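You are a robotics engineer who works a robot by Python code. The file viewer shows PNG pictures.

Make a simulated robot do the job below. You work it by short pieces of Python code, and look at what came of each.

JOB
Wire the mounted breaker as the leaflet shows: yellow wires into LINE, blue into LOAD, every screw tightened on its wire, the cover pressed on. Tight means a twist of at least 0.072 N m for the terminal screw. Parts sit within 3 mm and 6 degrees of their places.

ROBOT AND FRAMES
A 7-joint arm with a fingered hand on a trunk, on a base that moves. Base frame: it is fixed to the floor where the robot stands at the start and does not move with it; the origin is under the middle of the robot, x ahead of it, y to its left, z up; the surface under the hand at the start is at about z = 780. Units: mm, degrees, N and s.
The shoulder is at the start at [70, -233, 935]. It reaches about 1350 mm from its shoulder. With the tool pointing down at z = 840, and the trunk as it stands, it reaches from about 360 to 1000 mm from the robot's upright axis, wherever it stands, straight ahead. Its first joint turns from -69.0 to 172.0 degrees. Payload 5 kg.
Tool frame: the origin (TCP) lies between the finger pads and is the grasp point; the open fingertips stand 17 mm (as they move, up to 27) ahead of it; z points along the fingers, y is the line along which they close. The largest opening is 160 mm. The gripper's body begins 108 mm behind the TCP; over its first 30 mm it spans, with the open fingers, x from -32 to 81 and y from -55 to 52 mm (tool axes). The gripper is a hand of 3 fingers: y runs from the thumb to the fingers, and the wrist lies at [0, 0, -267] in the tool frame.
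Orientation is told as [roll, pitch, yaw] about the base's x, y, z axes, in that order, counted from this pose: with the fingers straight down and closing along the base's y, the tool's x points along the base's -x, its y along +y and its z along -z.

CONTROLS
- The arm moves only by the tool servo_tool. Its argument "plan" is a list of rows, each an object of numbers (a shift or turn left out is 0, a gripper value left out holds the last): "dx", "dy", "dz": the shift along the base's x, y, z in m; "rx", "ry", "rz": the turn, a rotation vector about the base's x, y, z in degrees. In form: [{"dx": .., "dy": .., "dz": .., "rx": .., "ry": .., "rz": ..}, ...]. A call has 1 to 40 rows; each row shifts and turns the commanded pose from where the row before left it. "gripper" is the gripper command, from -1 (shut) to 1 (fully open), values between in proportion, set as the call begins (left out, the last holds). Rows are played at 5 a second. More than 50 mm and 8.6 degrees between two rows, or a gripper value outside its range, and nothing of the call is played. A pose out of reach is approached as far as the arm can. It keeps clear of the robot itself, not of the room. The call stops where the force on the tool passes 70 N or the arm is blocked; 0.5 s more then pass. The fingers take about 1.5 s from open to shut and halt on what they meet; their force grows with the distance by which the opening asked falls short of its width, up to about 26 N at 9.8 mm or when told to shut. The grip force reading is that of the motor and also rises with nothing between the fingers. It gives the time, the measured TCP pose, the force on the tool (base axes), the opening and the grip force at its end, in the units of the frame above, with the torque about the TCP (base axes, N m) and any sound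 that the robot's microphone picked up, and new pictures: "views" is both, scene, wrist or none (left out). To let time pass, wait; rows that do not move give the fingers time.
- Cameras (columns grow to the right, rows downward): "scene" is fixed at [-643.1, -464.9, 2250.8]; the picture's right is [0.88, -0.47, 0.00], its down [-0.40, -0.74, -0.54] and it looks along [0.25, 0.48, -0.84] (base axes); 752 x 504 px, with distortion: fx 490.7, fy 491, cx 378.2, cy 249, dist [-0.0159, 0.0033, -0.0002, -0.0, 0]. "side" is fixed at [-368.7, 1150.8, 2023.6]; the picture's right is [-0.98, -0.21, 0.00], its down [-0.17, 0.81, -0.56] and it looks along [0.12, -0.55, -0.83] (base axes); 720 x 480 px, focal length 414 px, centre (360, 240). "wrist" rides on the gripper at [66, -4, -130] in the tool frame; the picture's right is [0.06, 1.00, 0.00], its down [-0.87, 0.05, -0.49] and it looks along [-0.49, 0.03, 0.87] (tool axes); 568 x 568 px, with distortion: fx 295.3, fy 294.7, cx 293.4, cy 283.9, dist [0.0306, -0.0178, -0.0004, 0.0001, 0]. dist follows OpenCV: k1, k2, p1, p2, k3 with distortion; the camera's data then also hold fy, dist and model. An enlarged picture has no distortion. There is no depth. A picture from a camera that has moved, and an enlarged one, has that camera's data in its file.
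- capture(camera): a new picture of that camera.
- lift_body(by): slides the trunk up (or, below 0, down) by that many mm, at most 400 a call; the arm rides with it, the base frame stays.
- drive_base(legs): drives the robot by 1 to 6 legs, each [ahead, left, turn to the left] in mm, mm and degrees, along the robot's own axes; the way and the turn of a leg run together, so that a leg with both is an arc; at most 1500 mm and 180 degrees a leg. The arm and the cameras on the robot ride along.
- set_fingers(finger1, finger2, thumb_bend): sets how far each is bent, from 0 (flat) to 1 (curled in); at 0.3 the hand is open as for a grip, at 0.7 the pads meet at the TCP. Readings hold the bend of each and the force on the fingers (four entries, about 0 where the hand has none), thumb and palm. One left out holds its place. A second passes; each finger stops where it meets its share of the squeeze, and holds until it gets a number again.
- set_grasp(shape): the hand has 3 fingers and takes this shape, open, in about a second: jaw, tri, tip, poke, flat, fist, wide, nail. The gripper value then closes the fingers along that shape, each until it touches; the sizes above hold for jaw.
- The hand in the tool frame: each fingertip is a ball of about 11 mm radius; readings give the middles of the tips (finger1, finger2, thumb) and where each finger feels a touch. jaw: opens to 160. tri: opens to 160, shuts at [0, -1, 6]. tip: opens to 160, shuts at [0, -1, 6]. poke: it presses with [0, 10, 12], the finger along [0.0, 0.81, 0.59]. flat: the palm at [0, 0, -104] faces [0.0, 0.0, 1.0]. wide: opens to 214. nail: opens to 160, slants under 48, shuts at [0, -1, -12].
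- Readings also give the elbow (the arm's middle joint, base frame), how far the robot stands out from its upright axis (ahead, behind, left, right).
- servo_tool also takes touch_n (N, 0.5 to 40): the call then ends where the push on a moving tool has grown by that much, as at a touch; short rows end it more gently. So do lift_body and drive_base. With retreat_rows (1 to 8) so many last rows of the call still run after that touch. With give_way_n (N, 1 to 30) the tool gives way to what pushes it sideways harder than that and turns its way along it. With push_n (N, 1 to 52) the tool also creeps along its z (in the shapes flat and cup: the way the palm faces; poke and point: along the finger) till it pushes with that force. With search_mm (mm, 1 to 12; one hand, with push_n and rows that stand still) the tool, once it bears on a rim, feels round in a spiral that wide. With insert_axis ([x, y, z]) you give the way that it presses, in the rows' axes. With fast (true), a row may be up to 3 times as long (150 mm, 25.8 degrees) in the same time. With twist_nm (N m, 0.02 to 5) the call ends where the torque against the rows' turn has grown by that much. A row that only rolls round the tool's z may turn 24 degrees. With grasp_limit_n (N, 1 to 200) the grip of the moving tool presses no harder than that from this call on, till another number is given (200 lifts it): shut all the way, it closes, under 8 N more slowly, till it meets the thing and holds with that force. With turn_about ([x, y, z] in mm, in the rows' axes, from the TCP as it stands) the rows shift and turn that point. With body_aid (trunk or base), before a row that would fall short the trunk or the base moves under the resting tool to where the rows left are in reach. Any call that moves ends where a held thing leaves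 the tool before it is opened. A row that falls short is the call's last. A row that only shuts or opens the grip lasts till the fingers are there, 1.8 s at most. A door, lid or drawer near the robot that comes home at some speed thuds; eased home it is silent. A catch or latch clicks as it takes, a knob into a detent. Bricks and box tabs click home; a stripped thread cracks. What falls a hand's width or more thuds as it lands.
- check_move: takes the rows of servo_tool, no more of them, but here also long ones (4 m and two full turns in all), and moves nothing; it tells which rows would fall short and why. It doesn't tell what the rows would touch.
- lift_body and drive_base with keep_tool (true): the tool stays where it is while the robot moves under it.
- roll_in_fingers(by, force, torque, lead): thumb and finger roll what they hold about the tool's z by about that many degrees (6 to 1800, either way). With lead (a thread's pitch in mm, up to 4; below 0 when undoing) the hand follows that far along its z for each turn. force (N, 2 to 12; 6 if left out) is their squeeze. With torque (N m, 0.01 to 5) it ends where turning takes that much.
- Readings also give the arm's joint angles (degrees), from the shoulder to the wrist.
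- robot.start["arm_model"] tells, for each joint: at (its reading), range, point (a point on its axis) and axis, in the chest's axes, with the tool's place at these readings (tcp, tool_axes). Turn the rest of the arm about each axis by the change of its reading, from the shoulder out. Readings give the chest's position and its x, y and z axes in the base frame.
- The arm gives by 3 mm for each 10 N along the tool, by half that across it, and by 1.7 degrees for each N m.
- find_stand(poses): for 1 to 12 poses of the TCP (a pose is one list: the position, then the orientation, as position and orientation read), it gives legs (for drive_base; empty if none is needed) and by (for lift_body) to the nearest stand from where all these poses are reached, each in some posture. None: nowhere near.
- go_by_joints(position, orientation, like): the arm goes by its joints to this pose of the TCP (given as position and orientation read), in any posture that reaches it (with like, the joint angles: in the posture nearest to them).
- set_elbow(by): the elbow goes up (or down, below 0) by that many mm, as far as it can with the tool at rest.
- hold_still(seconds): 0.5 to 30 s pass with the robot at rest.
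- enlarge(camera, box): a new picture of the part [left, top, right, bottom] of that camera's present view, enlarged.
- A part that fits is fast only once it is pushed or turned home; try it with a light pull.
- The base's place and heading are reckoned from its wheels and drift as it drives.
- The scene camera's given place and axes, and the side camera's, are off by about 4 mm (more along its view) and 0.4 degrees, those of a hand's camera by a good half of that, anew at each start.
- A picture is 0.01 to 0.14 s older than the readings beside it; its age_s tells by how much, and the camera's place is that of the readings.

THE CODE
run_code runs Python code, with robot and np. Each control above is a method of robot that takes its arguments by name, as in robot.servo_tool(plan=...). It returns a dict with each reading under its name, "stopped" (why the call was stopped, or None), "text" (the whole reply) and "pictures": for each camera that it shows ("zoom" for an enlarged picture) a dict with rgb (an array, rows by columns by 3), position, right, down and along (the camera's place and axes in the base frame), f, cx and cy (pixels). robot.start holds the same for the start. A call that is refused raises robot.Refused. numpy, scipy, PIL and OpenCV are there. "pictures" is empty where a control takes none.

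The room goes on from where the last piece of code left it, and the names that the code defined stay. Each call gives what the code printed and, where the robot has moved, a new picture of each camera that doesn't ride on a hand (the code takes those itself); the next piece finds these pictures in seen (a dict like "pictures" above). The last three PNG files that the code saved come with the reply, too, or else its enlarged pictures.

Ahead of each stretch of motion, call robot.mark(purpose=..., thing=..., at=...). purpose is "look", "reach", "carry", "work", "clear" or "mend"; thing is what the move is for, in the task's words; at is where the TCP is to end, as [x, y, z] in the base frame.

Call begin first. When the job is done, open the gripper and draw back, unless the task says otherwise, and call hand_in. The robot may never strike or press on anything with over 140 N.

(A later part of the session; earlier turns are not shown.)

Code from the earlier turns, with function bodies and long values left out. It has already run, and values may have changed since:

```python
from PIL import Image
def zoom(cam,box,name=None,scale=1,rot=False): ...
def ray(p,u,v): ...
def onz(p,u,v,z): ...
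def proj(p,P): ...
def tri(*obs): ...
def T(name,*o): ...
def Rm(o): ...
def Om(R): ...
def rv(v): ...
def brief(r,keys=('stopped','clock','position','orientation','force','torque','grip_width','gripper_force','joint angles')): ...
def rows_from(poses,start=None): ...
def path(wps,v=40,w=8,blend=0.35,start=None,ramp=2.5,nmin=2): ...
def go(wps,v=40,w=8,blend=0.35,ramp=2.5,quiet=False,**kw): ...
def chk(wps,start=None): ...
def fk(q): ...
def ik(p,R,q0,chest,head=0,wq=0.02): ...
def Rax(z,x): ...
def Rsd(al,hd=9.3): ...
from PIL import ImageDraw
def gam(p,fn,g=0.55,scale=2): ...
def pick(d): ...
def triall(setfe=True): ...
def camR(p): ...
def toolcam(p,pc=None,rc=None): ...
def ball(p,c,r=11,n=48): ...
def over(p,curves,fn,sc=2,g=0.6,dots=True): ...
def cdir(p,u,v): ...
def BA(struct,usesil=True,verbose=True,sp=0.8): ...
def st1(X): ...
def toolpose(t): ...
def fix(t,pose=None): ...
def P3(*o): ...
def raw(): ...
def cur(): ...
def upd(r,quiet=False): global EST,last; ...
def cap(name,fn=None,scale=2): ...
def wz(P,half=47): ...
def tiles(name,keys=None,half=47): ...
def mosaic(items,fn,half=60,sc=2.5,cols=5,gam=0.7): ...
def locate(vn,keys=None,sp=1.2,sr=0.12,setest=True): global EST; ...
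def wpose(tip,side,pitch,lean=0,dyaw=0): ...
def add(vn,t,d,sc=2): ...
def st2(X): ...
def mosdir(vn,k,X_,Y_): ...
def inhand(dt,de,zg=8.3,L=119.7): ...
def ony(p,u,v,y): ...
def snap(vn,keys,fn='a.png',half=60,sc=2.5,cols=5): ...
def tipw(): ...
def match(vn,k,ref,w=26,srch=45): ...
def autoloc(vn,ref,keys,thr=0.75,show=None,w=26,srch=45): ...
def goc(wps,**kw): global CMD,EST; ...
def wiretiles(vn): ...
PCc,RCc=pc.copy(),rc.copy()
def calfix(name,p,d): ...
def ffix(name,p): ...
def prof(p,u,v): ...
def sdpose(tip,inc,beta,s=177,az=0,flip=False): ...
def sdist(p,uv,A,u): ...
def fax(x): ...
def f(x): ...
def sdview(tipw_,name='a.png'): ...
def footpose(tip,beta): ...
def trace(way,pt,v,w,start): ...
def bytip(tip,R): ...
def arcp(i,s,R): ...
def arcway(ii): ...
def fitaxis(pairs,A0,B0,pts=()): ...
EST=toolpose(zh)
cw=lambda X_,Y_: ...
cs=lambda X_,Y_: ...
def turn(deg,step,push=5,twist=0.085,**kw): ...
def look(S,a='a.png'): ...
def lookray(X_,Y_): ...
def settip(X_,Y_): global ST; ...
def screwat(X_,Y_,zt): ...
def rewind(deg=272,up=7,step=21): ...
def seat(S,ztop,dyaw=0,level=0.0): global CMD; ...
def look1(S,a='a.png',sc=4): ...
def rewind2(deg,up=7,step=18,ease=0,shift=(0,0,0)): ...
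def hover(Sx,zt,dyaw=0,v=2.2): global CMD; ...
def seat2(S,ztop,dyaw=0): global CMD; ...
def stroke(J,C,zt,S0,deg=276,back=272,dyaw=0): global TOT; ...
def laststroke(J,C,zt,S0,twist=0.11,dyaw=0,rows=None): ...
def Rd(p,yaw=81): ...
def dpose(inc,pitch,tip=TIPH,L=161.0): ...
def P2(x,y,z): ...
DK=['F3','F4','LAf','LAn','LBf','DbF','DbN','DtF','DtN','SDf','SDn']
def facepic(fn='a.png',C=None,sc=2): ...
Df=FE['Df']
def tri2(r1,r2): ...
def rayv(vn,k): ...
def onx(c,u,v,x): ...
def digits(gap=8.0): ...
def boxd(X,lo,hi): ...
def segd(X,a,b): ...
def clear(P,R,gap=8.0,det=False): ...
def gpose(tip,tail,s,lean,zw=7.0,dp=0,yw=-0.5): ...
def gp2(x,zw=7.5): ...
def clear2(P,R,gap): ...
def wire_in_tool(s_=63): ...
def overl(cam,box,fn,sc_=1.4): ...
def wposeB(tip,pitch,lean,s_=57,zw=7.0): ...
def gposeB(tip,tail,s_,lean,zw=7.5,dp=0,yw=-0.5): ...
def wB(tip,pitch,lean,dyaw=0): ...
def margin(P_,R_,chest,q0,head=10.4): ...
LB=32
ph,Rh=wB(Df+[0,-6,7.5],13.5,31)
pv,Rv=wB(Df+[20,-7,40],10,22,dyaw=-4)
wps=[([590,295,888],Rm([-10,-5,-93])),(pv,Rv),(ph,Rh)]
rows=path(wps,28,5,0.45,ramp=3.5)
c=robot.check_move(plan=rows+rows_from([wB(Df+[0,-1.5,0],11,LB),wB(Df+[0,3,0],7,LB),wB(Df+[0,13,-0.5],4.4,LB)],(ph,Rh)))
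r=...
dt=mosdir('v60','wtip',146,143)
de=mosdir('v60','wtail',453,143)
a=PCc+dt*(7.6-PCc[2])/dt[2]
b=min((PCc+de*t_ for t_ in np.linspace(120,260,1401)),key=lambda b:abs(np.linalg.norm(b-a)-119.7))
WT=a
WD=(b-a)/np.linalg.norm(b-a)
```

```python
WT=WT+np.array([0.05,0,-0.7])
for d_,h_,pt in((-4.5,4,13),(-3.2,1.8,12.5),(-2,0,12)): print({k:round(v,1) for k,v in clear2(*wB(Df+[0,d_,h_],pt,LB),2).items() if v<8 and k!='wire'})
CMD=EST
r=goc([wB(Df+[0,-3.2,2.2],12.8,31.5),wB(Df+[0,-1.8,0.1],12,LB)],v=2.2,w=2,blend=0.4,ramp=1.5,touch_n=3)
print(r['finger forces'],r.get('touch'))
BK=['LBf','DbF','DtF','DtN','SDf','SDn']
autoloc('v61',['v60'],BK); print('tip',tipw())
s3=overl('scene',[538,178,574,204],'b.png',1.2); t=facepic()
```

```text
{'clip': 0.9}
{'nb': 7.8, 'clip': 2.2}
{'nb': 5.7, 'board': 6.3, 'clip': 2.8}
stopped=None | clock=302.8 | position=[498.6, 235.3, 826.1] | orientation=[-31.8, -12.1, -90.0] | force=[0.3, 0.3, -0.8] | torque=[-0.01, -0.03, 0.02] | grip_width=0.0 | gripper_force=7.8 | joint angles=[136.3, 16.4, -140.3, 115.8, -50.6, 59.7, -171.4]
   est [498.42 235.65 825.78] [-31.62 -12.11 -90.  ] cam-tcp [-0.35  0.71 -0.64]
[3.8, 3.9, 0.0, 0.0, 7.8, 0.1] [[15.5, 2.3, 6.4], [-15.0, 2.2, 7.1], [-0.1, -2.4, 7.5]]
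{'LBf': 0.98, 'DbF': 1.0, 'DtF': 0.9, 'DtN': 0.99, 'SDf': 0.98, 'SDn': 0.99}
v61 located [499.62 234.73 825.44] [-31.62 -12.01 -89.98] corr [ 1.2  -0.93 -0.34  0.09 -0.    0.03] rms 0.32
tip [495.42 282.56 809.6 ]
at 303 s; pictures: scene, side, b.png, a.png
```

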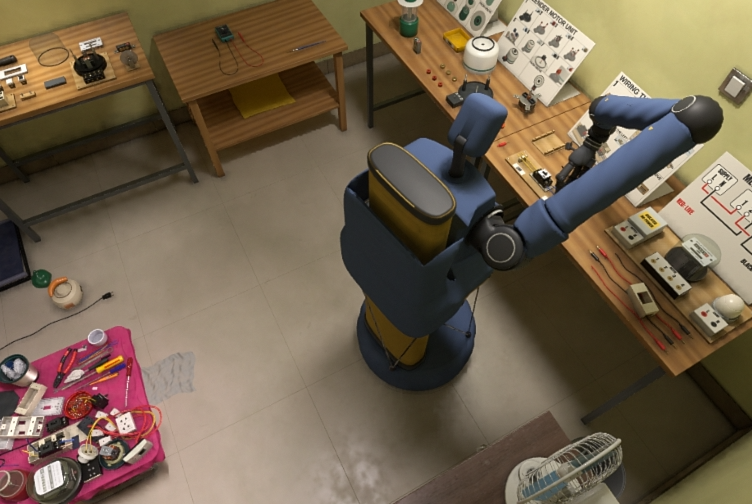

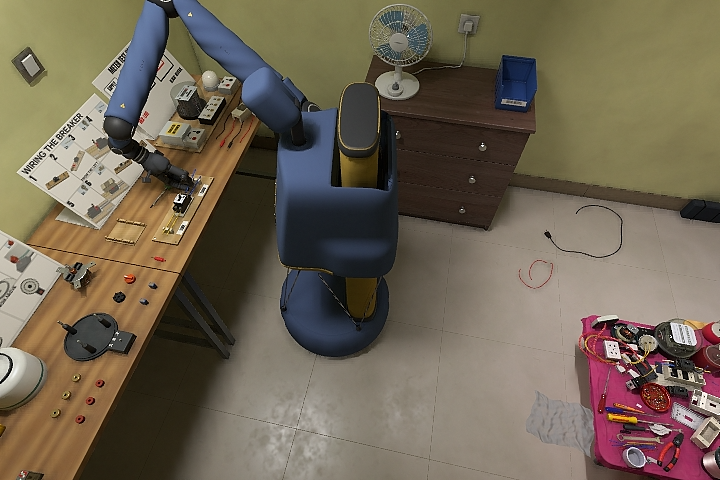

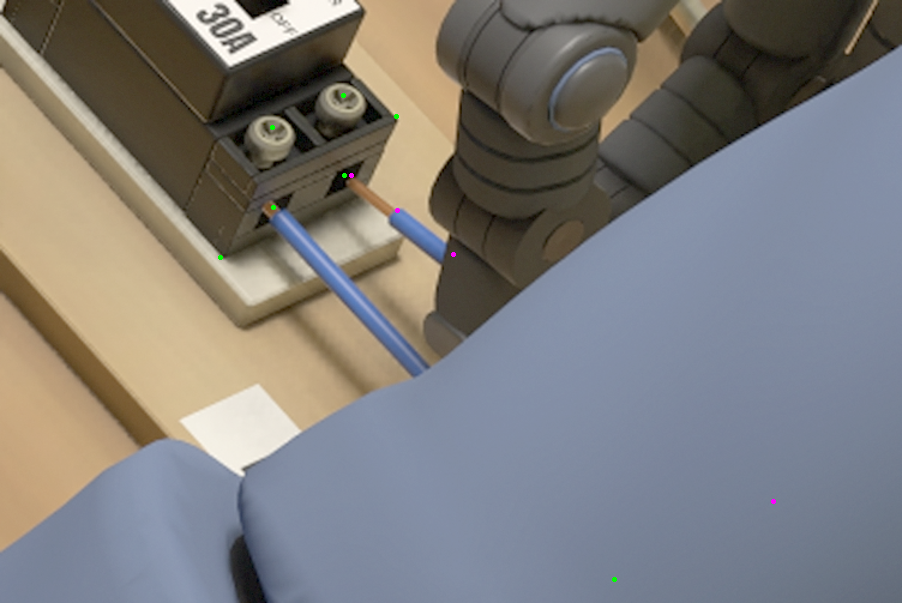

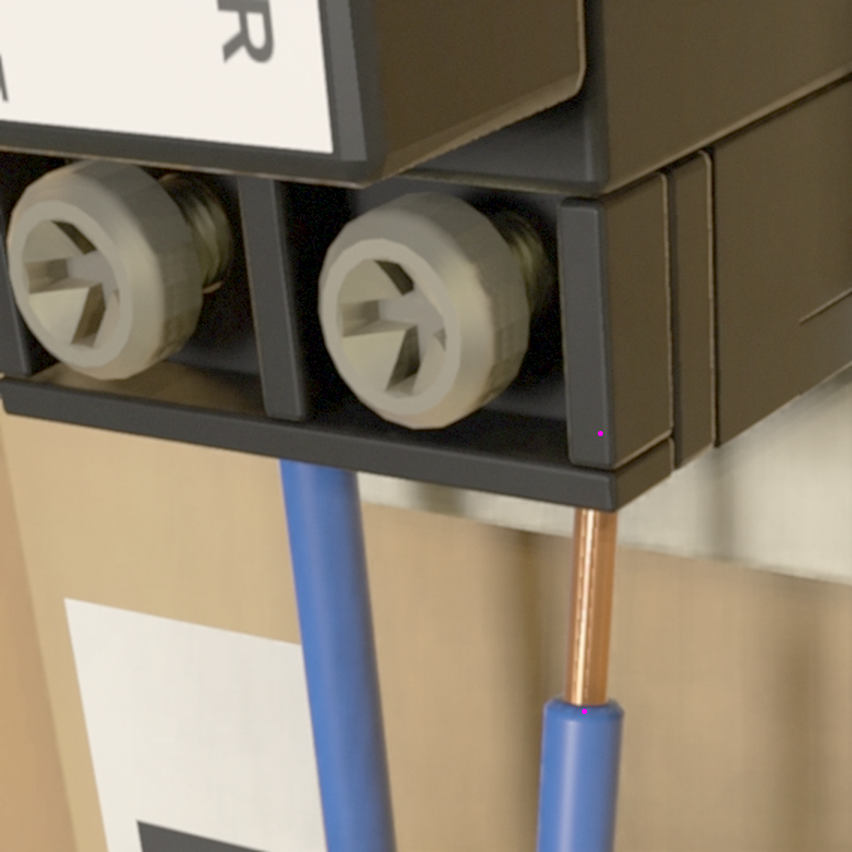

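```python
CMD=EST
r=goc([wB(Df+[0,1.5,0.1],10.5,LB),wB(Df+[0,5,-0.2],7.5,LB)],v=1.6,w=1.5,blend=0.4,ramp=1.5,touch_n=3)
print(r['finger forces'],r.get('touch'))
autoloc('v62',['v61','v60'],BK); print('tip',tipw())
s3=overl('scene',[538,178,574,204],'b.png',1.2); s2=overl('side',[176,172,206,198],'a.png',1.2)
```

```text
stopped=None | clock=304.3 | position=[497.6, 240.7, 819.8] | orientation=[-32.3, -7.6, -90.2] | force=[1.0, -0.1, 2.5] | torque=[-0.01, 0.05, 0.0] | grip_width=0.0 | gripper_force=7.9 | joint angles=[135.3, 19.6, -139.2, 116.5, -48.3, 58.3, -171.0]
   est [497.75 241.39 819.7 ] [-32.15  -7.37 -90.29] cam-tcp [ 0.3   1.38 -0.19]
[3.8, 3.8, 0.1, 0.1, 9.3, 0.0] [[14.6, 2.2, 7.3], [-15.5, 1.4, 8.0], [1.4, -4.1, 9.5]]
{'LBf': 0.99, 'DbF': 1.0, 'DtF': 0.95, 'DtN': 1.0, 'SDf': 1.0, 'SDn': 1.0}
v62 located [498.9  240.22 820.2 ] [-32.13  -7.27 -90.27] corr [ 1.08 -1.03  0.57  0.11  0.02  0.06] rms 0.32
tip [494.9  289.22 808.42]
at 306 s; pictures: scene, side, b.png, a.png
```

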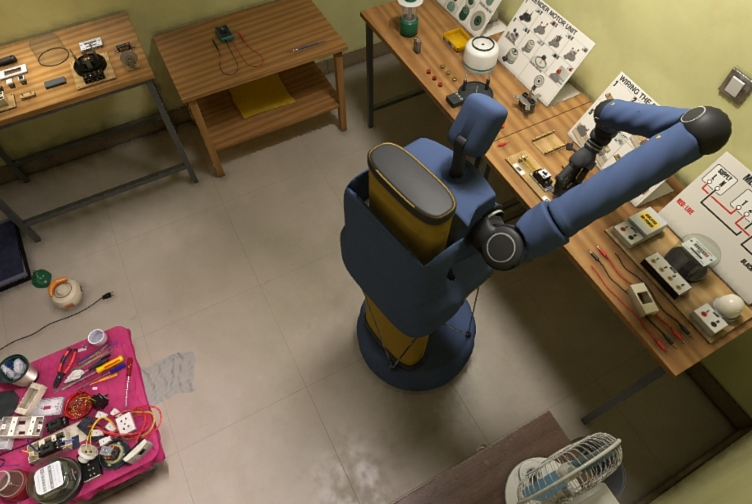

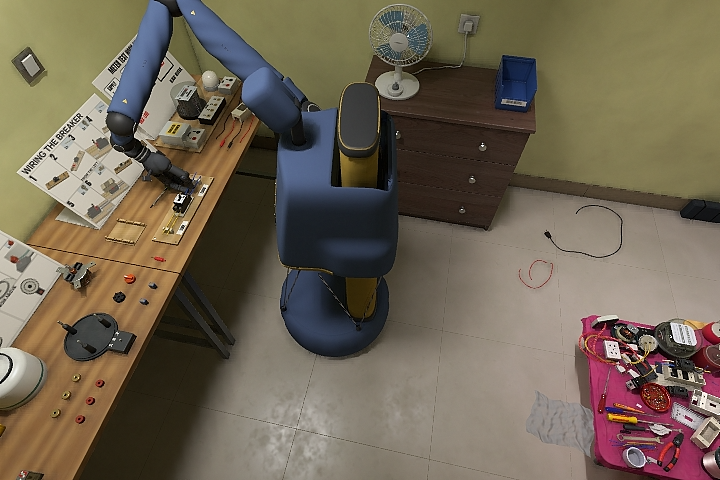

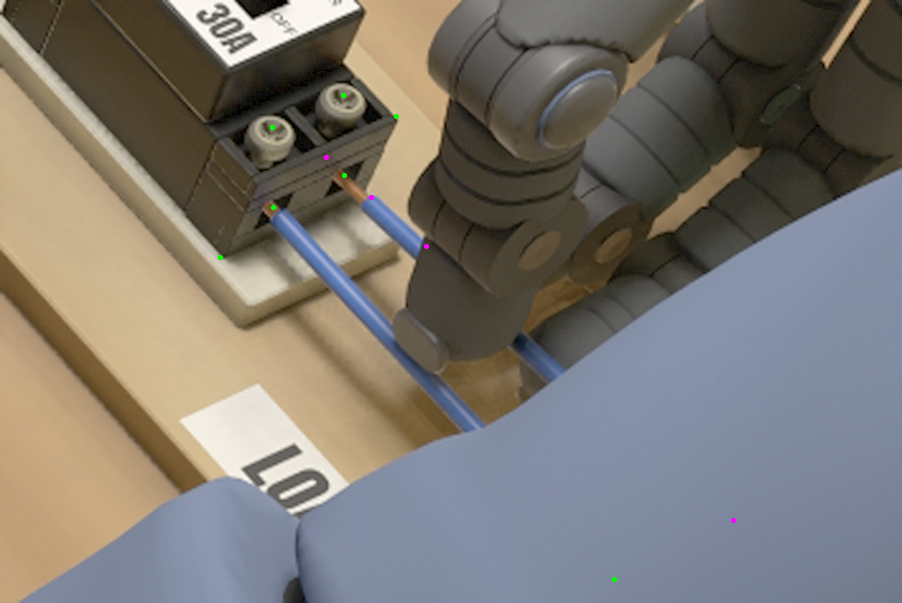

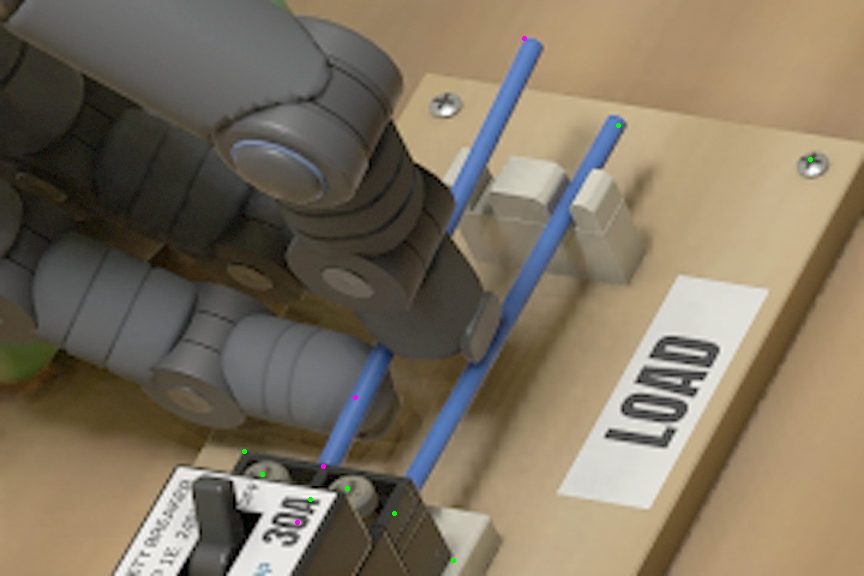

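```python
robot.mark(purpose='work',thing='second blue wire',at=[499,248,820])
CMD=EST; P,R=EST
r=goc([(P+[0.2,2,0.3],R),(P+[0.2,9.5,0.3],R)],v=0.9,w=1,blend=0.4,ramp=1,touch_n=4)
print(r['finger forces'],r.get('touch'))
autoloc('v63',['v62','v61'],BK); print('tip',tipw())
s3=overl('scene',[540,178,564,196],'b.png',1.2); s2=overl('side',[176,172,206,198],'a.png',1.2); wiretiles('v63')
```

```text
stopped=None | clock=308.2 | position=[497.8, 246.3, 819.1] | orientation=[-32.3, -7.6, -90.2] | force=[0.3, -2.7, 0.7] | torque=[0.0, 0.0, -0.01] | grip_width=0.0 | gripper_force=8.3 | joint angles=[134.8, 19.2, -138.5, 116.1, -48.2, 58.4, -170.3]
   est [497.82 247.2  819.55] [-32.18  -7.49 -90.22] cam-tcp [0.04 1.8  0.91]
[4.1, 3.7, 0.0, 0.0, 8.4, 0.0] [[15.6, 2.2, 6.7], [-15.3, 2.8, 7.2], [0.9, -2.9, 8.5]]
{'LBf': 0.99, 'DbF': 1.0, 'DtF': 0.89, 'DtN': 1.0, 'SDf': 0.99, 'SDn': 1.0}
v63 located [498.65 248.42 820.35] [-32.19  -7.38 -90.19] corr [0.83 1.22 0.79 0.11 0.   0.03] rms 0.36
tip [494.58 297.39 808.47]
at 308 s; pictures: scene, side, b.png, a.png, c.png
```

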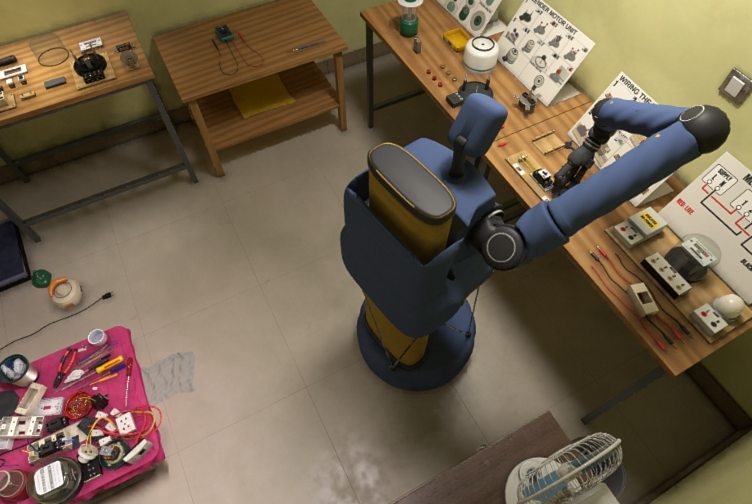

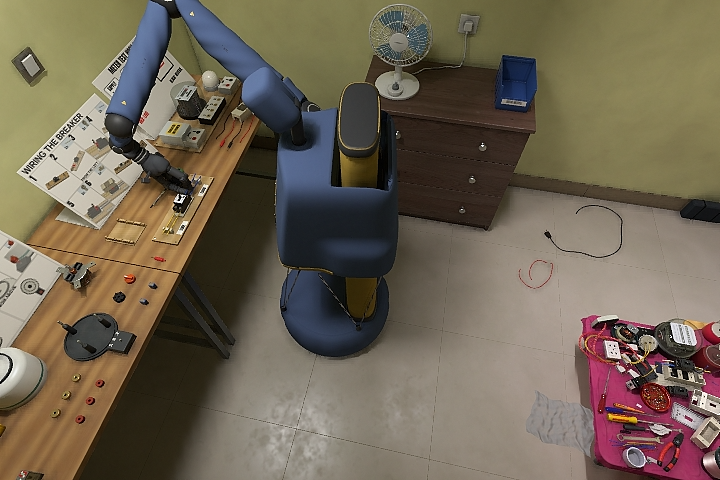

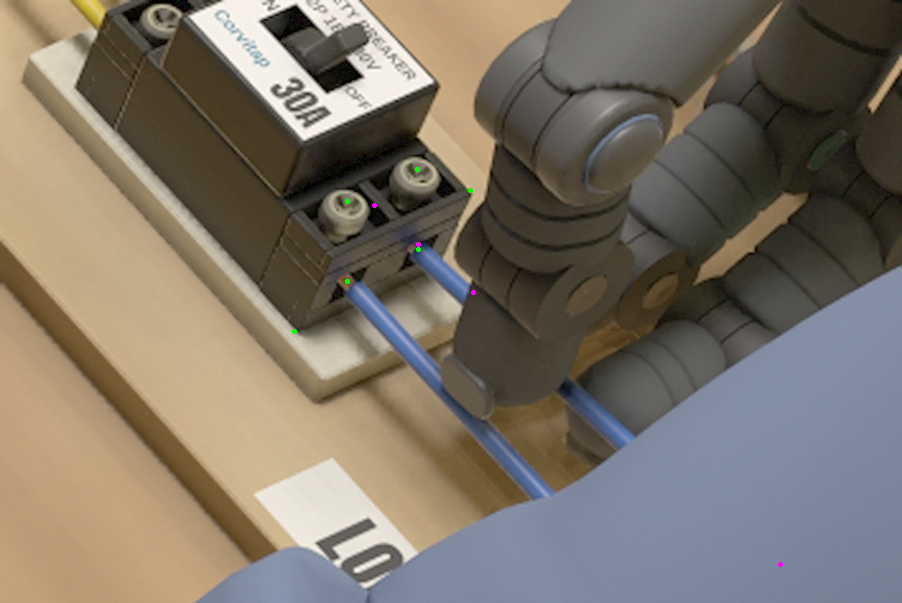

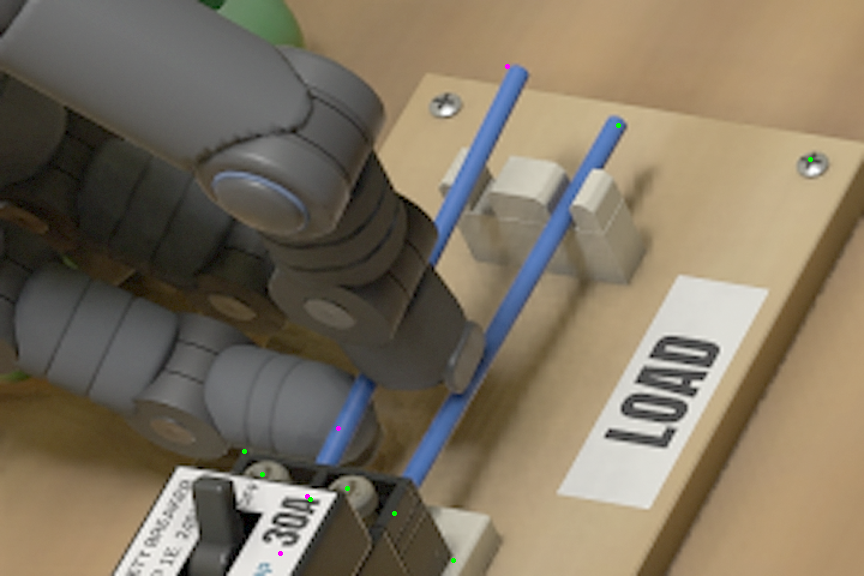

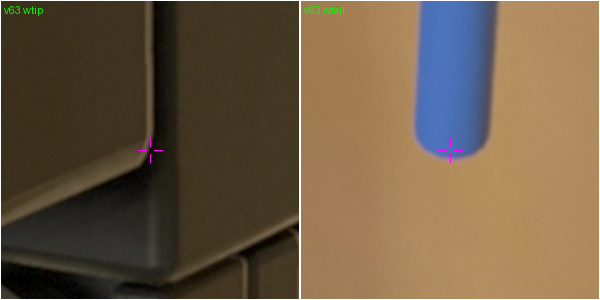

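```python
robot.mark(purpose='clear',thing='second blue wire',at=[520,252,855])
P,R=EST; up=-R[:,2]
rows=[{}]+path([(P+up*14,R),(P+up*24+[0,-2,12],rv([0,-4,0])@R)],6,3,0.45,ramp=2)
r=robot.servo_tool(plan=rows,gripper=-0.92); upd(r)
s3=overl('scene',[540,178,564,196],'b.png',1.2); s2=overl('side',[176,172,206,198],'a.png',1.2)
```

```text
stopped=None | clock=311.0 | position=[511.3, 249.7, 851.1] | orientation=[-28.2, -7.3, -90.8] | force=[-0.6, 0.3, 0.5] | torque=[-0.02, 0.03, 0.0] | grip_width=6.4 | gripper_force=0.0 | joint angles=[138.5, 19.1, -138.0, 115.9, -49.5, 58.3, -170.5]
   est [510.28 250.14 852.25] [-28.17  -7.41 -90.93] cam-tcp [-2.05  0.88  2.29]
at 311 s; pictures: scene, side, b.png, a.png
```

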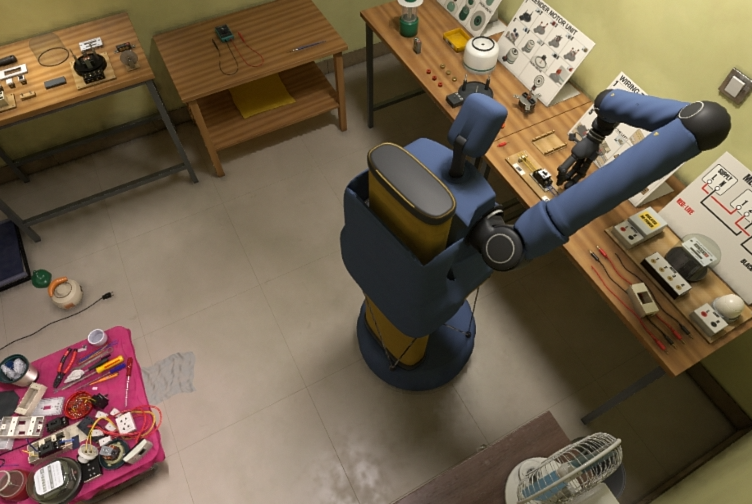

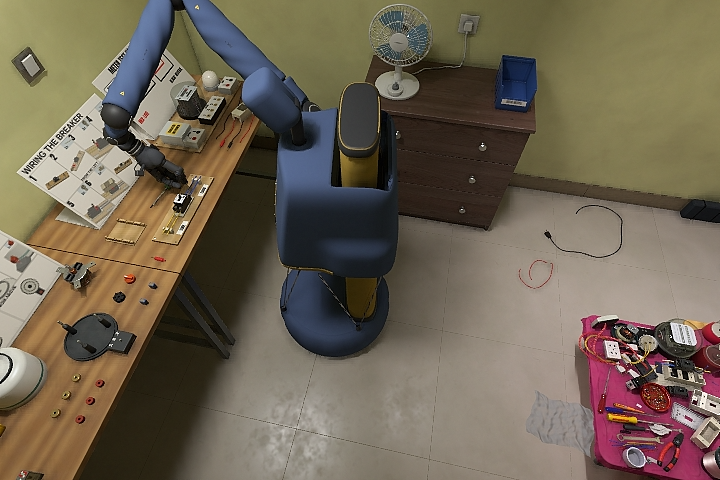

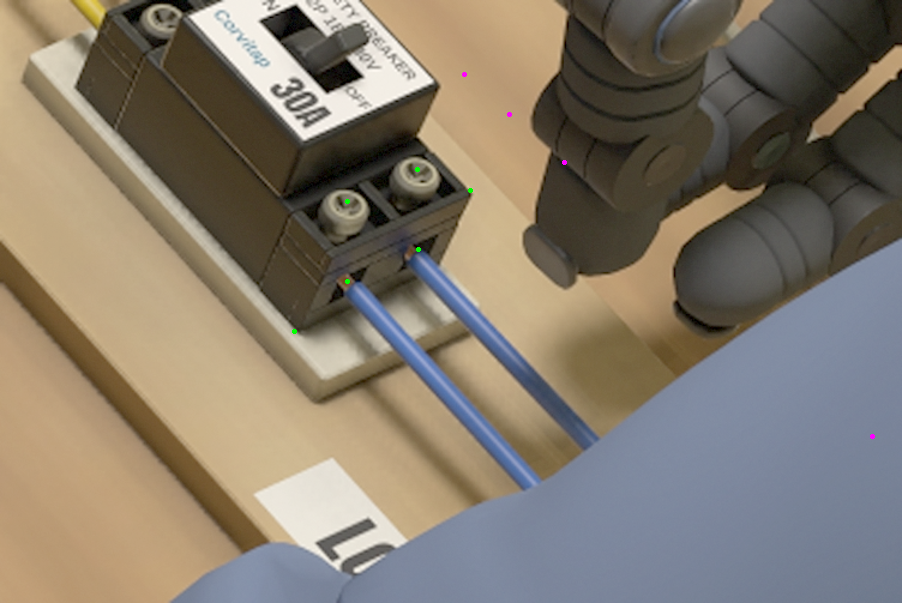

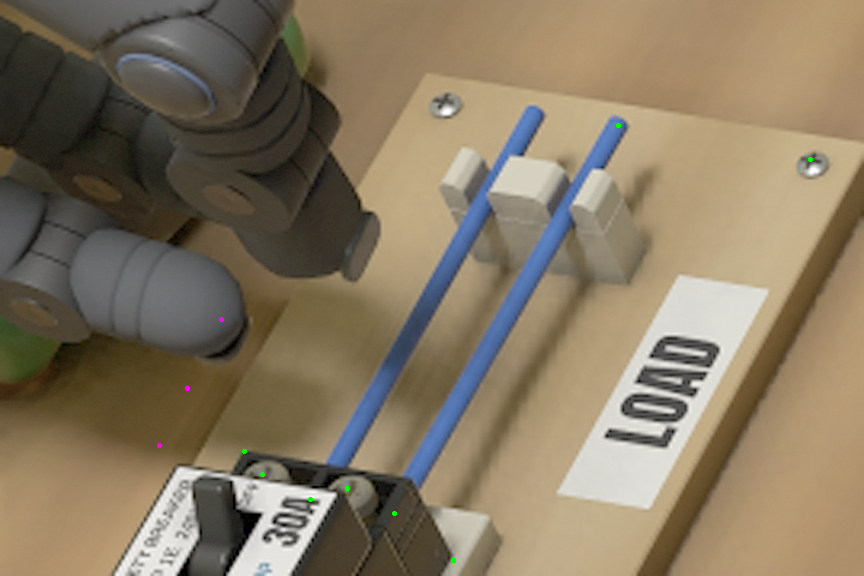

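```python
robot.mark(purpose='mend',thing='first blue wire',at=[490,150,816])
Rp=Rm([0,0,88]); F2=np.array([-15,13.5,6.0])
pp=np.array([476.7,159.5,810.5])-Rp@F2; print(pp)
wps=[([512,225,868],Rm([-14,-3,-130])),([502,185,866],Rm([0,0,170])),(pp+[0,-2,26],Rm([0,0,100])),(pp,Rp)]
rows=path(wps,14,8.3,0.45,ramp=2); print(len(rows)); c=robot.check_move(plan=rows); print(c['text'])
if 'every row' in c['text']:
    r=robot.servo_tool(plan=rows); upd(r); CMD=(pp,Rp)
    autoloc('v64',['v37','v39','v34'],['F3','F4'],show='c.png')
    p=cap('_'); Image.fromarray((255*(np.asarray(p['rgb'])/255.)**0.7).astype(np.uint8)).resize((852,852),Image.LANCZOS).save('a.png')
    s2=overl('side',[176,172,206,198],'b.png',1.2); print(r['fingertips'],EST[0]+EST[1]@np.array(r['fingertips'][1]))
```

```text
[489.67 144.04 816.5 ]
25
every row is in reach
fingertips at the last pose, as now bent (base frame): [[476.0, 129.0, 810.0], [477.0, 159.0, 811.0], [506.0, 143.0, 811.0]]
stopped=None | clock=316.4 | position=[491.2, 143.6, 815.9] | orientation=[0.3, -0.2, 88.0] | force=[0.0, 0.2, 0.3] | torque=[0.03, 0.01, 0.0] | grip_width=6.4 | gripper_force=0.0 | joint angles=[137.8, 42.2, -125.8, 139.0, -64.0, 21.6, 13.2]
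   est [490.46 143.74 816.08] [ 0.36 -0.11 87.97] cam-tcp [-1.47  0.27  0.35]
{'F3': 0.43, 'F4': 0.39}
[[15.0, 13.7, 6.0], [-14.7, 14.5, 6.2], [0.3, -15.2, 5.0]] [476.45 158.95 809.99]
at 316 s; pictures: scene, side, c.png, a.png, b.png
```

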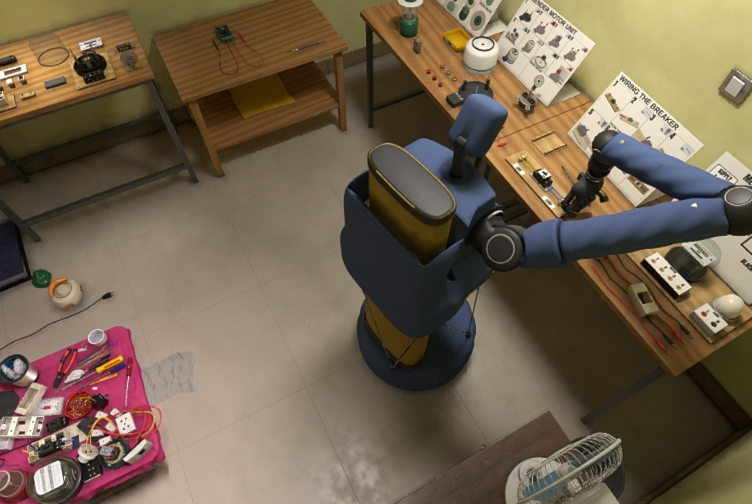

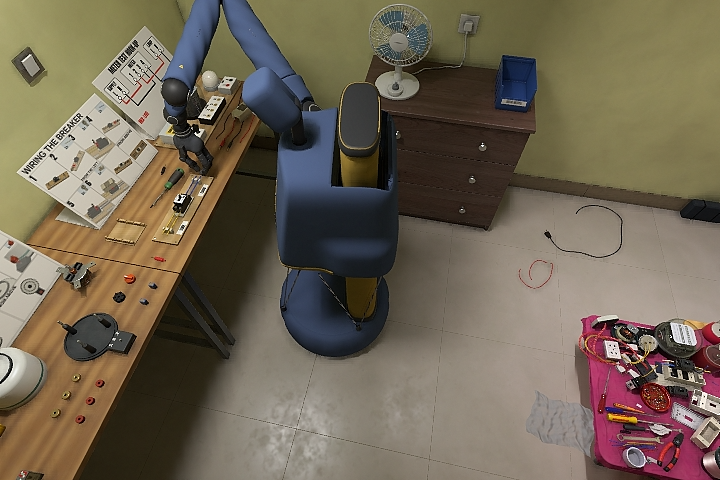

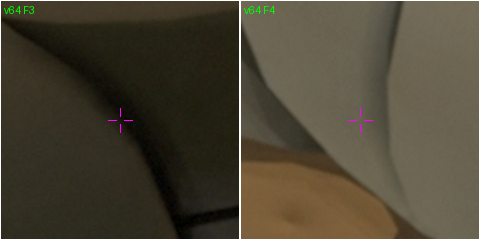

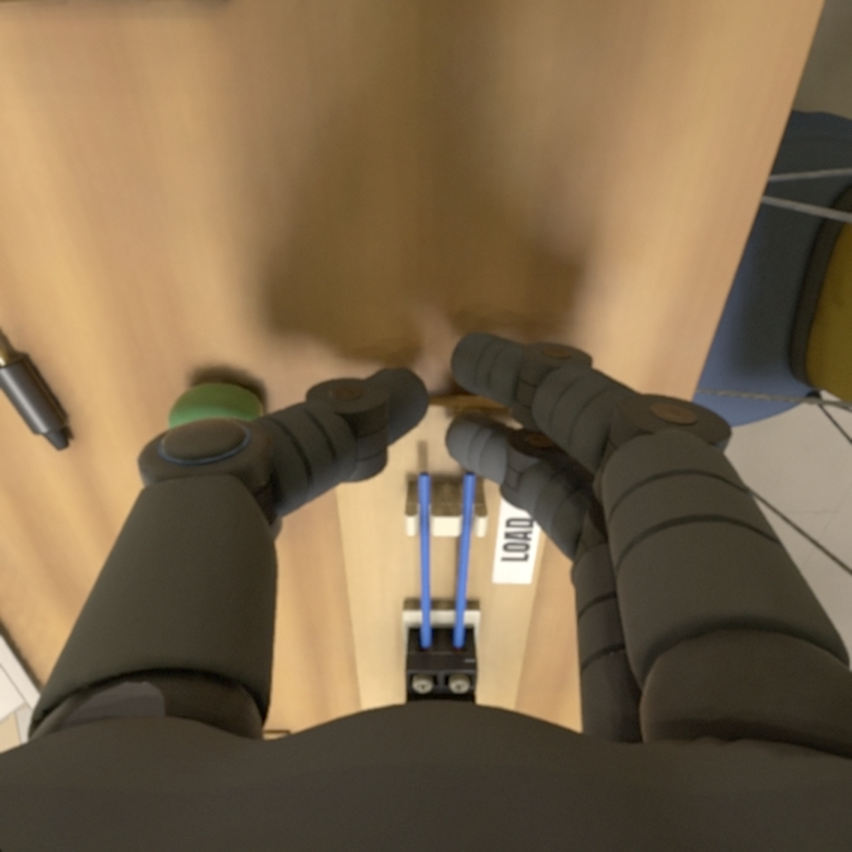

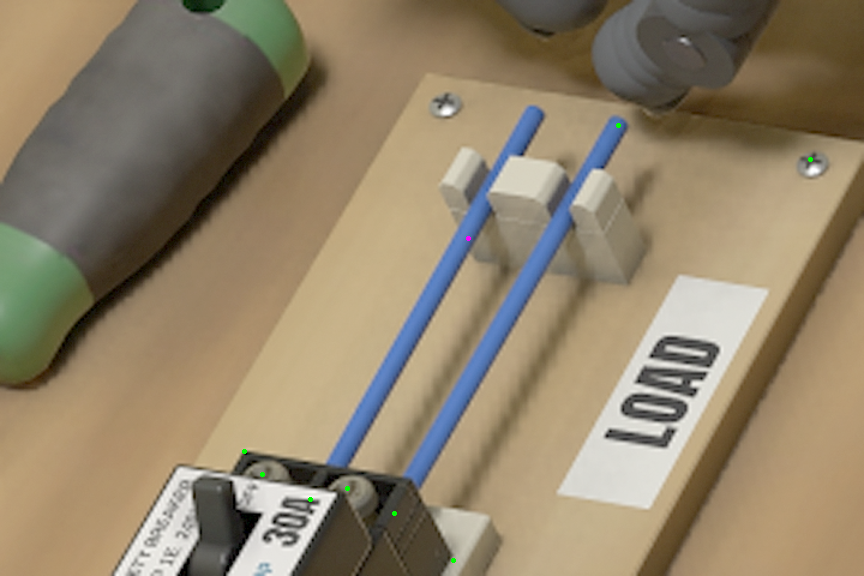

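```python
def mouths():
    t=wz(np.array([485.5,283.4,810.]),30); return Image.fromarray((255*(np.asarray(t['rgb'])/255.)**0.55).astype(np.uint8))
o=Image.new('RGB',(1136,568)); o.paste(mouths(),(0,0))
P,R=EST; CMD=EST
r=goc([(P+[0,3,0],R),(P+[0,10,0],R)],v=1.1,w=1,blend=0.3,ramp=1,touch_n=2)
print(EST[0]+EST[1]@np.array(r['fingertips'][1]),r['finger forces'],r.get('touch'))
o.paste(mouths(),(568,0)); o.save('a.png')
```

```text
stopped=stopped in row 11: the force on the tool changed by as much as was asked; the commanded pose now lies on the row's line, as far along as the tool got | clock=319.4 | position=[489.4, 153.0, 816.5] | orientation=[0.3, -0.2, 88.1] | force=[-0.9, -1.3, -0.6] | torque=[-0.01, 0.0, 0.02] | grip_width=6.4 | gripper_force=0.0 | joint angles=[137.3, 41.3, -125.2, 138.8, -63.7, 21.7, 14.0]
   est [489.59 153.27 816.87] [ 0.34 -0.27 88.07] cam-tcp [0.38 0.54 0.74]
[475.56 168.48 810.83] [0.0, 1.4, 0.0, 0.0, 0.0, 0.0] [None, [-24.3, 13.5, 8.1], None]
at 319 s; pictures: scene, side, a.png
```

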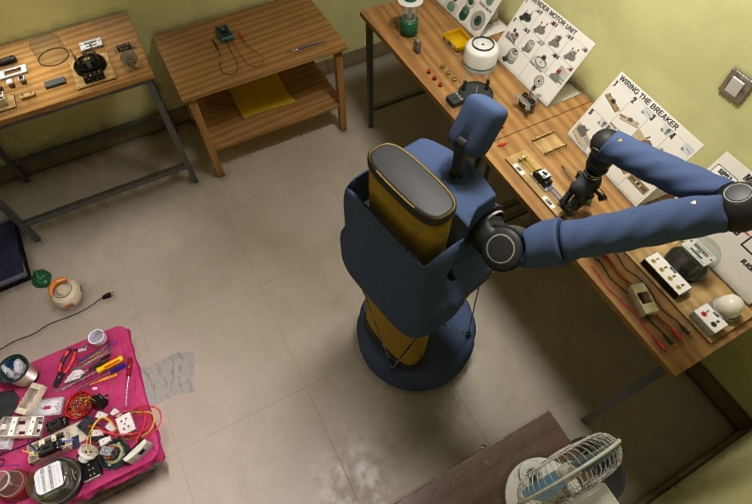

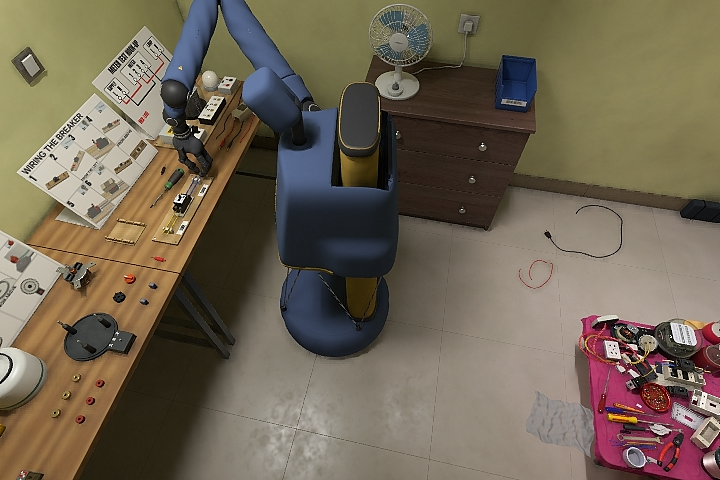

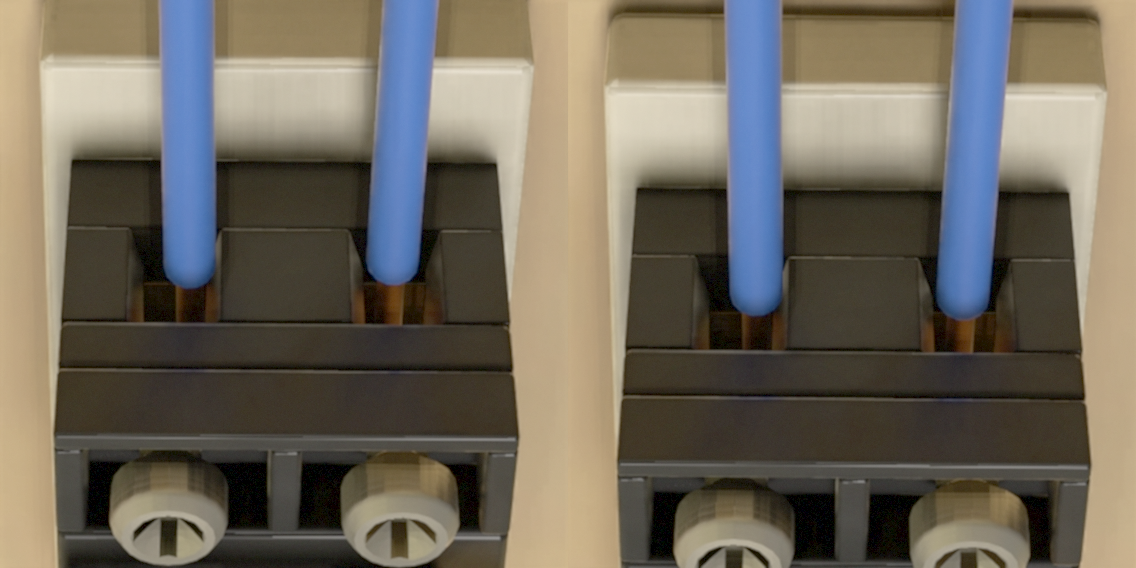

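```python
print([ (n,globals().get(n)) for n in('TIP','hh','GC','H')])
SDt=np.array([612.2,349.3,785.3]); ax=np.array([612.2-579.7,349.3-183.9,0]); ax/=np.linalg.norm(ax); yaw=np.degrees(np.arctan2(ax[1],ax[0])); print(yaw)
SG=160.0
Rg=Rm([0,3.6,yaw]); G=SDt+(-ax*np.cos(np.radians(3.6))+[0,0,np.sin(np.radians(3.6))])*SG; pg=G-Rg@np.array([0,-0.5,5.8]); print(G,pg)
P,R=EST
robot.mark(purpose='reach',thing='screwdriver',at=[581,193,802])
rows=path([(P+[0,-5,1],R),(P+[6,-6,22],R)],7,4,0.45,ramp=1.5)
r=robot.servo_tool(plan=rows[:-1]); upd(r,True)
r=go([([540,160,862],Rm([0,2,84])),(pg+[0,0,45],Rg)],v=22,w=5,blend=0.45,ramp=2,gripper=-0.475); CMD=(pg+[0,0,45],Rg)
autoloc('v65',['v30','v18','v20'],['F3','F4'],show='c.png')
p=cap('_'); pw=fix(p,EST); im=Image.fromarray((255*(np.asarray(p['rgb'])/255.)**0.7).astype(np.uint8)).resize((1136,1136),Image.LANCZOS); d=ImageDraw.Draw(im)
u3=(G-SDt)/SG; nn=np.cross(u3,[0,0,1.]); nn/=np.linalg.norm(nn)
for s_ in(0,50,97,120,145,160,175,205):
    for k in((0,) if s_<100 else(-16,0,16)):
        u,v=(proj(pw,SDt+u3*s_+nn*k)+.5)*2-.5; d.ellipse([u-2,v-2,u+2,v+2],fill=(255,0,255))
im.crop((300,200,900,1000)).save('a.png')
```

```text
[('TIP', array([538.3, 339.7, 780. ])), ('hh', array([-1.,  0.,  0.])), ('GC', array([-4.5,  0. ,  6. ])), ('H', array([0.16, 0.99, 0.  ]))]
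78.88338588556718
[581.41 192.61 795.35] [580.99 193.07 801.14]
stopped=None | clock=322.4 | position=[580.9, 193.3, 847.7] | orientation=[-0.2, 3.8, 78.7] | force=[0.0, 0.1, 0.3] | torque=[-0.02, 0.0, 0.0] | grip_width=41.7 | gripper_force=0.1 | joint angles=[135.4, 33.1, -124.7, 124.4, -67.5, 27.2, 15.8]
   est [580.68 193.7  847.17] [-0.18  3.86 78.61] cam-tcp [-0.44  0.79 -1.06]
{'F3': 0.93, 'F4': 0.99}
v65 located [580.53 193.08 847.4 ] [-0.16  3.87 78.55] corr [-0.15 -0.62  0.23 -0.01  0.02 -0.06] rms 0.1
at 322 s; pictures: scene, side, c.png, a.png
```

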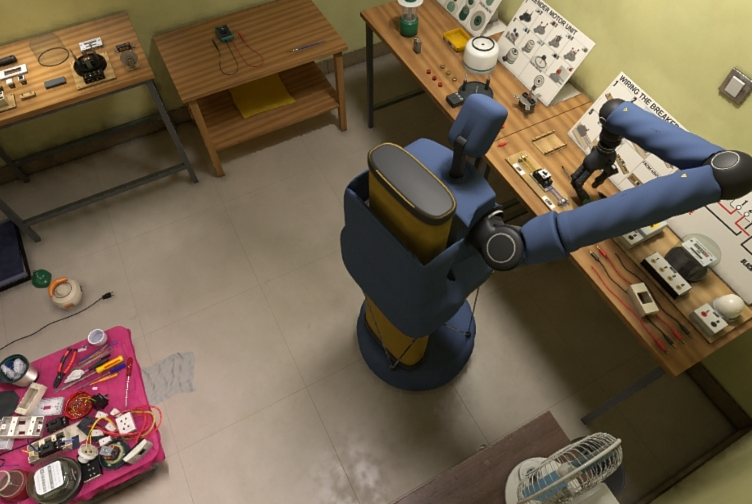

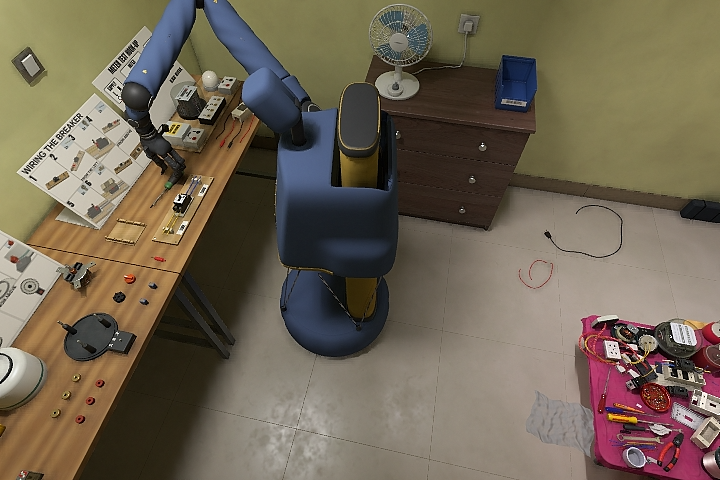

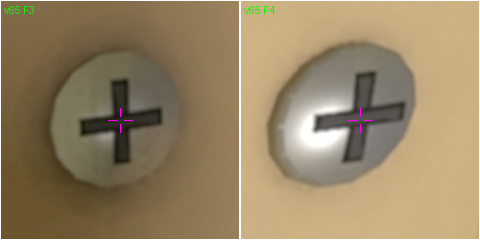

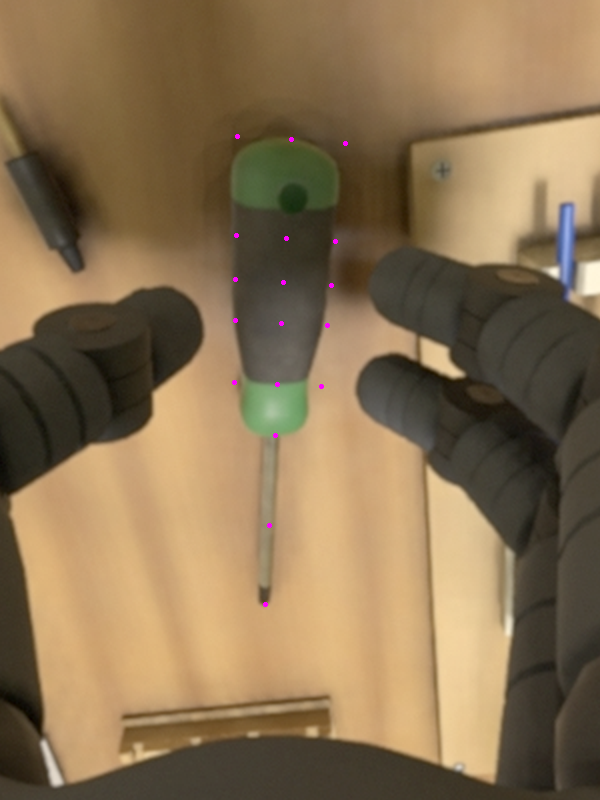

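```python
pg=pg+[0.8,0,0.9]
r=go([(pg,Rg)],v=14,w=3,ramp=2); CMD=(pg,Rg)
r=robot.servo_tool(plan=[{}],gripper=-1,grasp_limit_n=4); upd(r); print(r['finger forces'],r.get('touch'),r['fingertips'])
autoloc('v66',['v65','v20','v30'],['F3','F4'])
print(EST[1].T@(SDt-EST[0]),EST[1].T@(G-EST[0]))
p=cap('_'); Image.fromarray((255*(np.asarray(p['rgb'])/255.)**0.7).astype(np.uint8)).save('a.png')
```

```text
stopped=None | clock=323.9 | position=[582.0, 191.4, 800.6] | orientation=[-0.1, 3.8, 79.2] | force=[0.4, -0.4, 0.2] | torque=[0.0, 0.01, 0.02] | grip_width=41.7 | gripper_force=0.0 | joint angles=[131.9, 32.9, -126.1, 125.3, -65.7, 22.7, 16.4]
   est [581.74 192.6  801.61] [-0.08  3.78 79.21] cam-tcp [-0.52  2.39  2.03]
stopped=None | clock=325.0 | position=[582.3, 191.4, 800.6] | orientation=[-0.2, 3.7, 79.2] | force=[0.0, 0.6, 0.5] | torque=[-0.02, -0.01, -0.02] | grip_width=29.7 | gripper_force=3.7 | joint angles=[131.9, 33.0, -126.1, 125.2, -65.7, 22.7, 16.4]
   est [582.02 192.57 801.63] [-0.1   3.75 79.2 ] cam-tcp [-0.55  2.34  2.05]
[2.1, 1.3, 0.1, 0.0, 3.6, 0.0] [[15.3, 16.5, 5.0], [-13.6, 15.5, 5.0], [-0.5, -17.1, 6.3]] [[15.0, 24.9, 5.8], [-14.9, 24.1, 5.8], [0.4, -27.0, 5.6]]
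{'F3': 0.98}
[-160.33   -0.26    5.85] [-0.34  0.62  6.27]
at 325 s; pictures: scene, side, a.png
```

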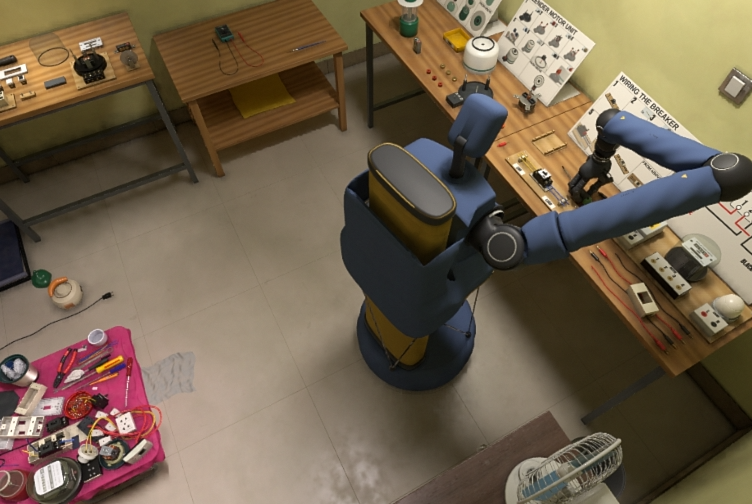

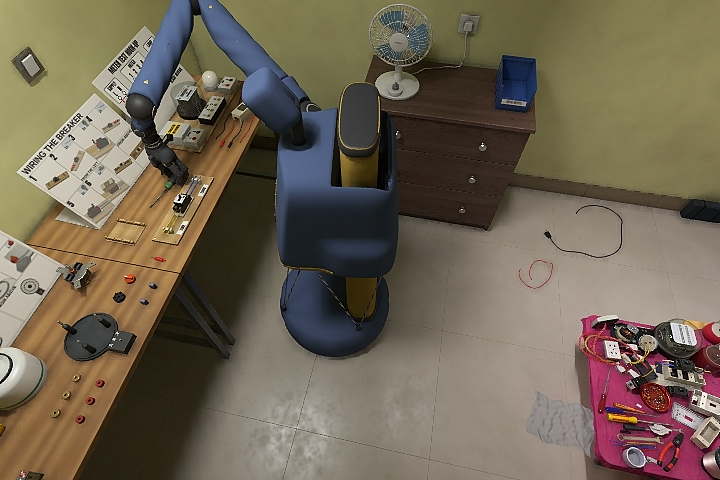

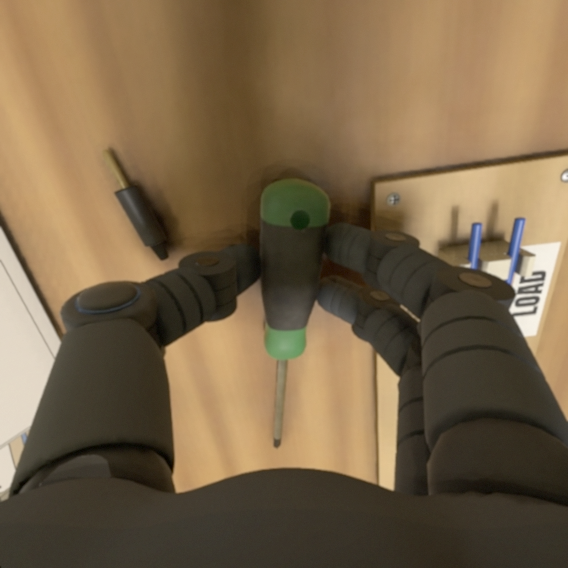

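```python
WT0=np.array([-160.3,-0.4,6.0])
def sp(tip,inc,yw): R=Rm([0,inc,yw]); return np.array(tip,float)-R@WT0,R
wps=[sp([612,349,793],12,80),sp([606,340,800],24,98),sp([585,315,802],30,135),sp([566,297,800],32,163),sp([554,290,797],32,180)]
for p_,R_ in wps: print(p_.round(0))
c=chk(wps)
if 'every row' in c['text']:
    robot.mark(purpose='carry',thing='screwdriver',at=[498,294,990])
    r=go(wps,v=20,w=6,blend=0.45,ramp=3); CMD=wps[-1]; print(r['finger forces'],r.get('touch'),r['fingertips'])
    s2=ffix('side',zoom('side',[110,140,220,230])); im=Image.fromarray(np.asarray(s2['rgb']).astype(np.uint8)); d=ImageDraw.Draw(im)
    for P_ in (EST[0]+EST[1]@WT0,EST[0]+EST[1]@np.array([0,0,6.]),np.array([536.4,290,779.7])):
        u,v=proj(s2,P_); d.ellipse([u-3,v-3,u+3,v+3],outline=(255,0,255))
    im.save('b.png')
    p=cap('_'); pw=fix(p,EST); im=Image.fromarray((255*(np.asarray(p['rgb'])/255.)**0.7).astype(np.uint8)).resize((852,852),Image.LANCZOS); d=ImageDraw.Draw(im)
    u,v=(proj(pw,EST[0]+EST[1]@WT0)+.5)*1.5; d.ellipse([u-3,v-3,u+3,v+3],outline=(255,0,255)); im.save('a.png')
```

```text
[585. 196. 832.]
[626. 197. 871.]
[681. 219. 887.]
[693. 258. 890.]
[687. 290. 887.]
every row is in reach
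fingertips at the last pose, as now bent (base frame): [[703.0, 266.0, 890.0], [678.0, 267.0, 874.0], [690.0, 318.0, 883.0]]
stopped=None | clock=329.8 | position=[686.7, 291.1, 886.2] | orientation=[0.1, 31.7, 179.8] | force=[0.5, 0.3, -1.3] | torque=[-0.02, -0.03, 0.0] | grip_width=29.9 | gripper_force=4.1 | joint angles=[137.0, 22.8, -124.3, 124.8, -64.7, -2.6, -74.0]
   est [686.7  291.21 887.01] [  0.28  31.69 179.73] cam-tcp [0.   0.21 1.63]
[1.6, 1.6, 0.1, 0.0, 3.0, 0.1] [[15.2, 16.0, 5.6], [-14.9, 16.0, 4.9], [-0.1, -15.4, 5.9]] [[15.0, 24.9, 5.8], [-15.0, 25.0, 6.4], [-0.8, -26.3, 4.5]]
at 330 s; pictures: scene, side, b.png, a.png
```

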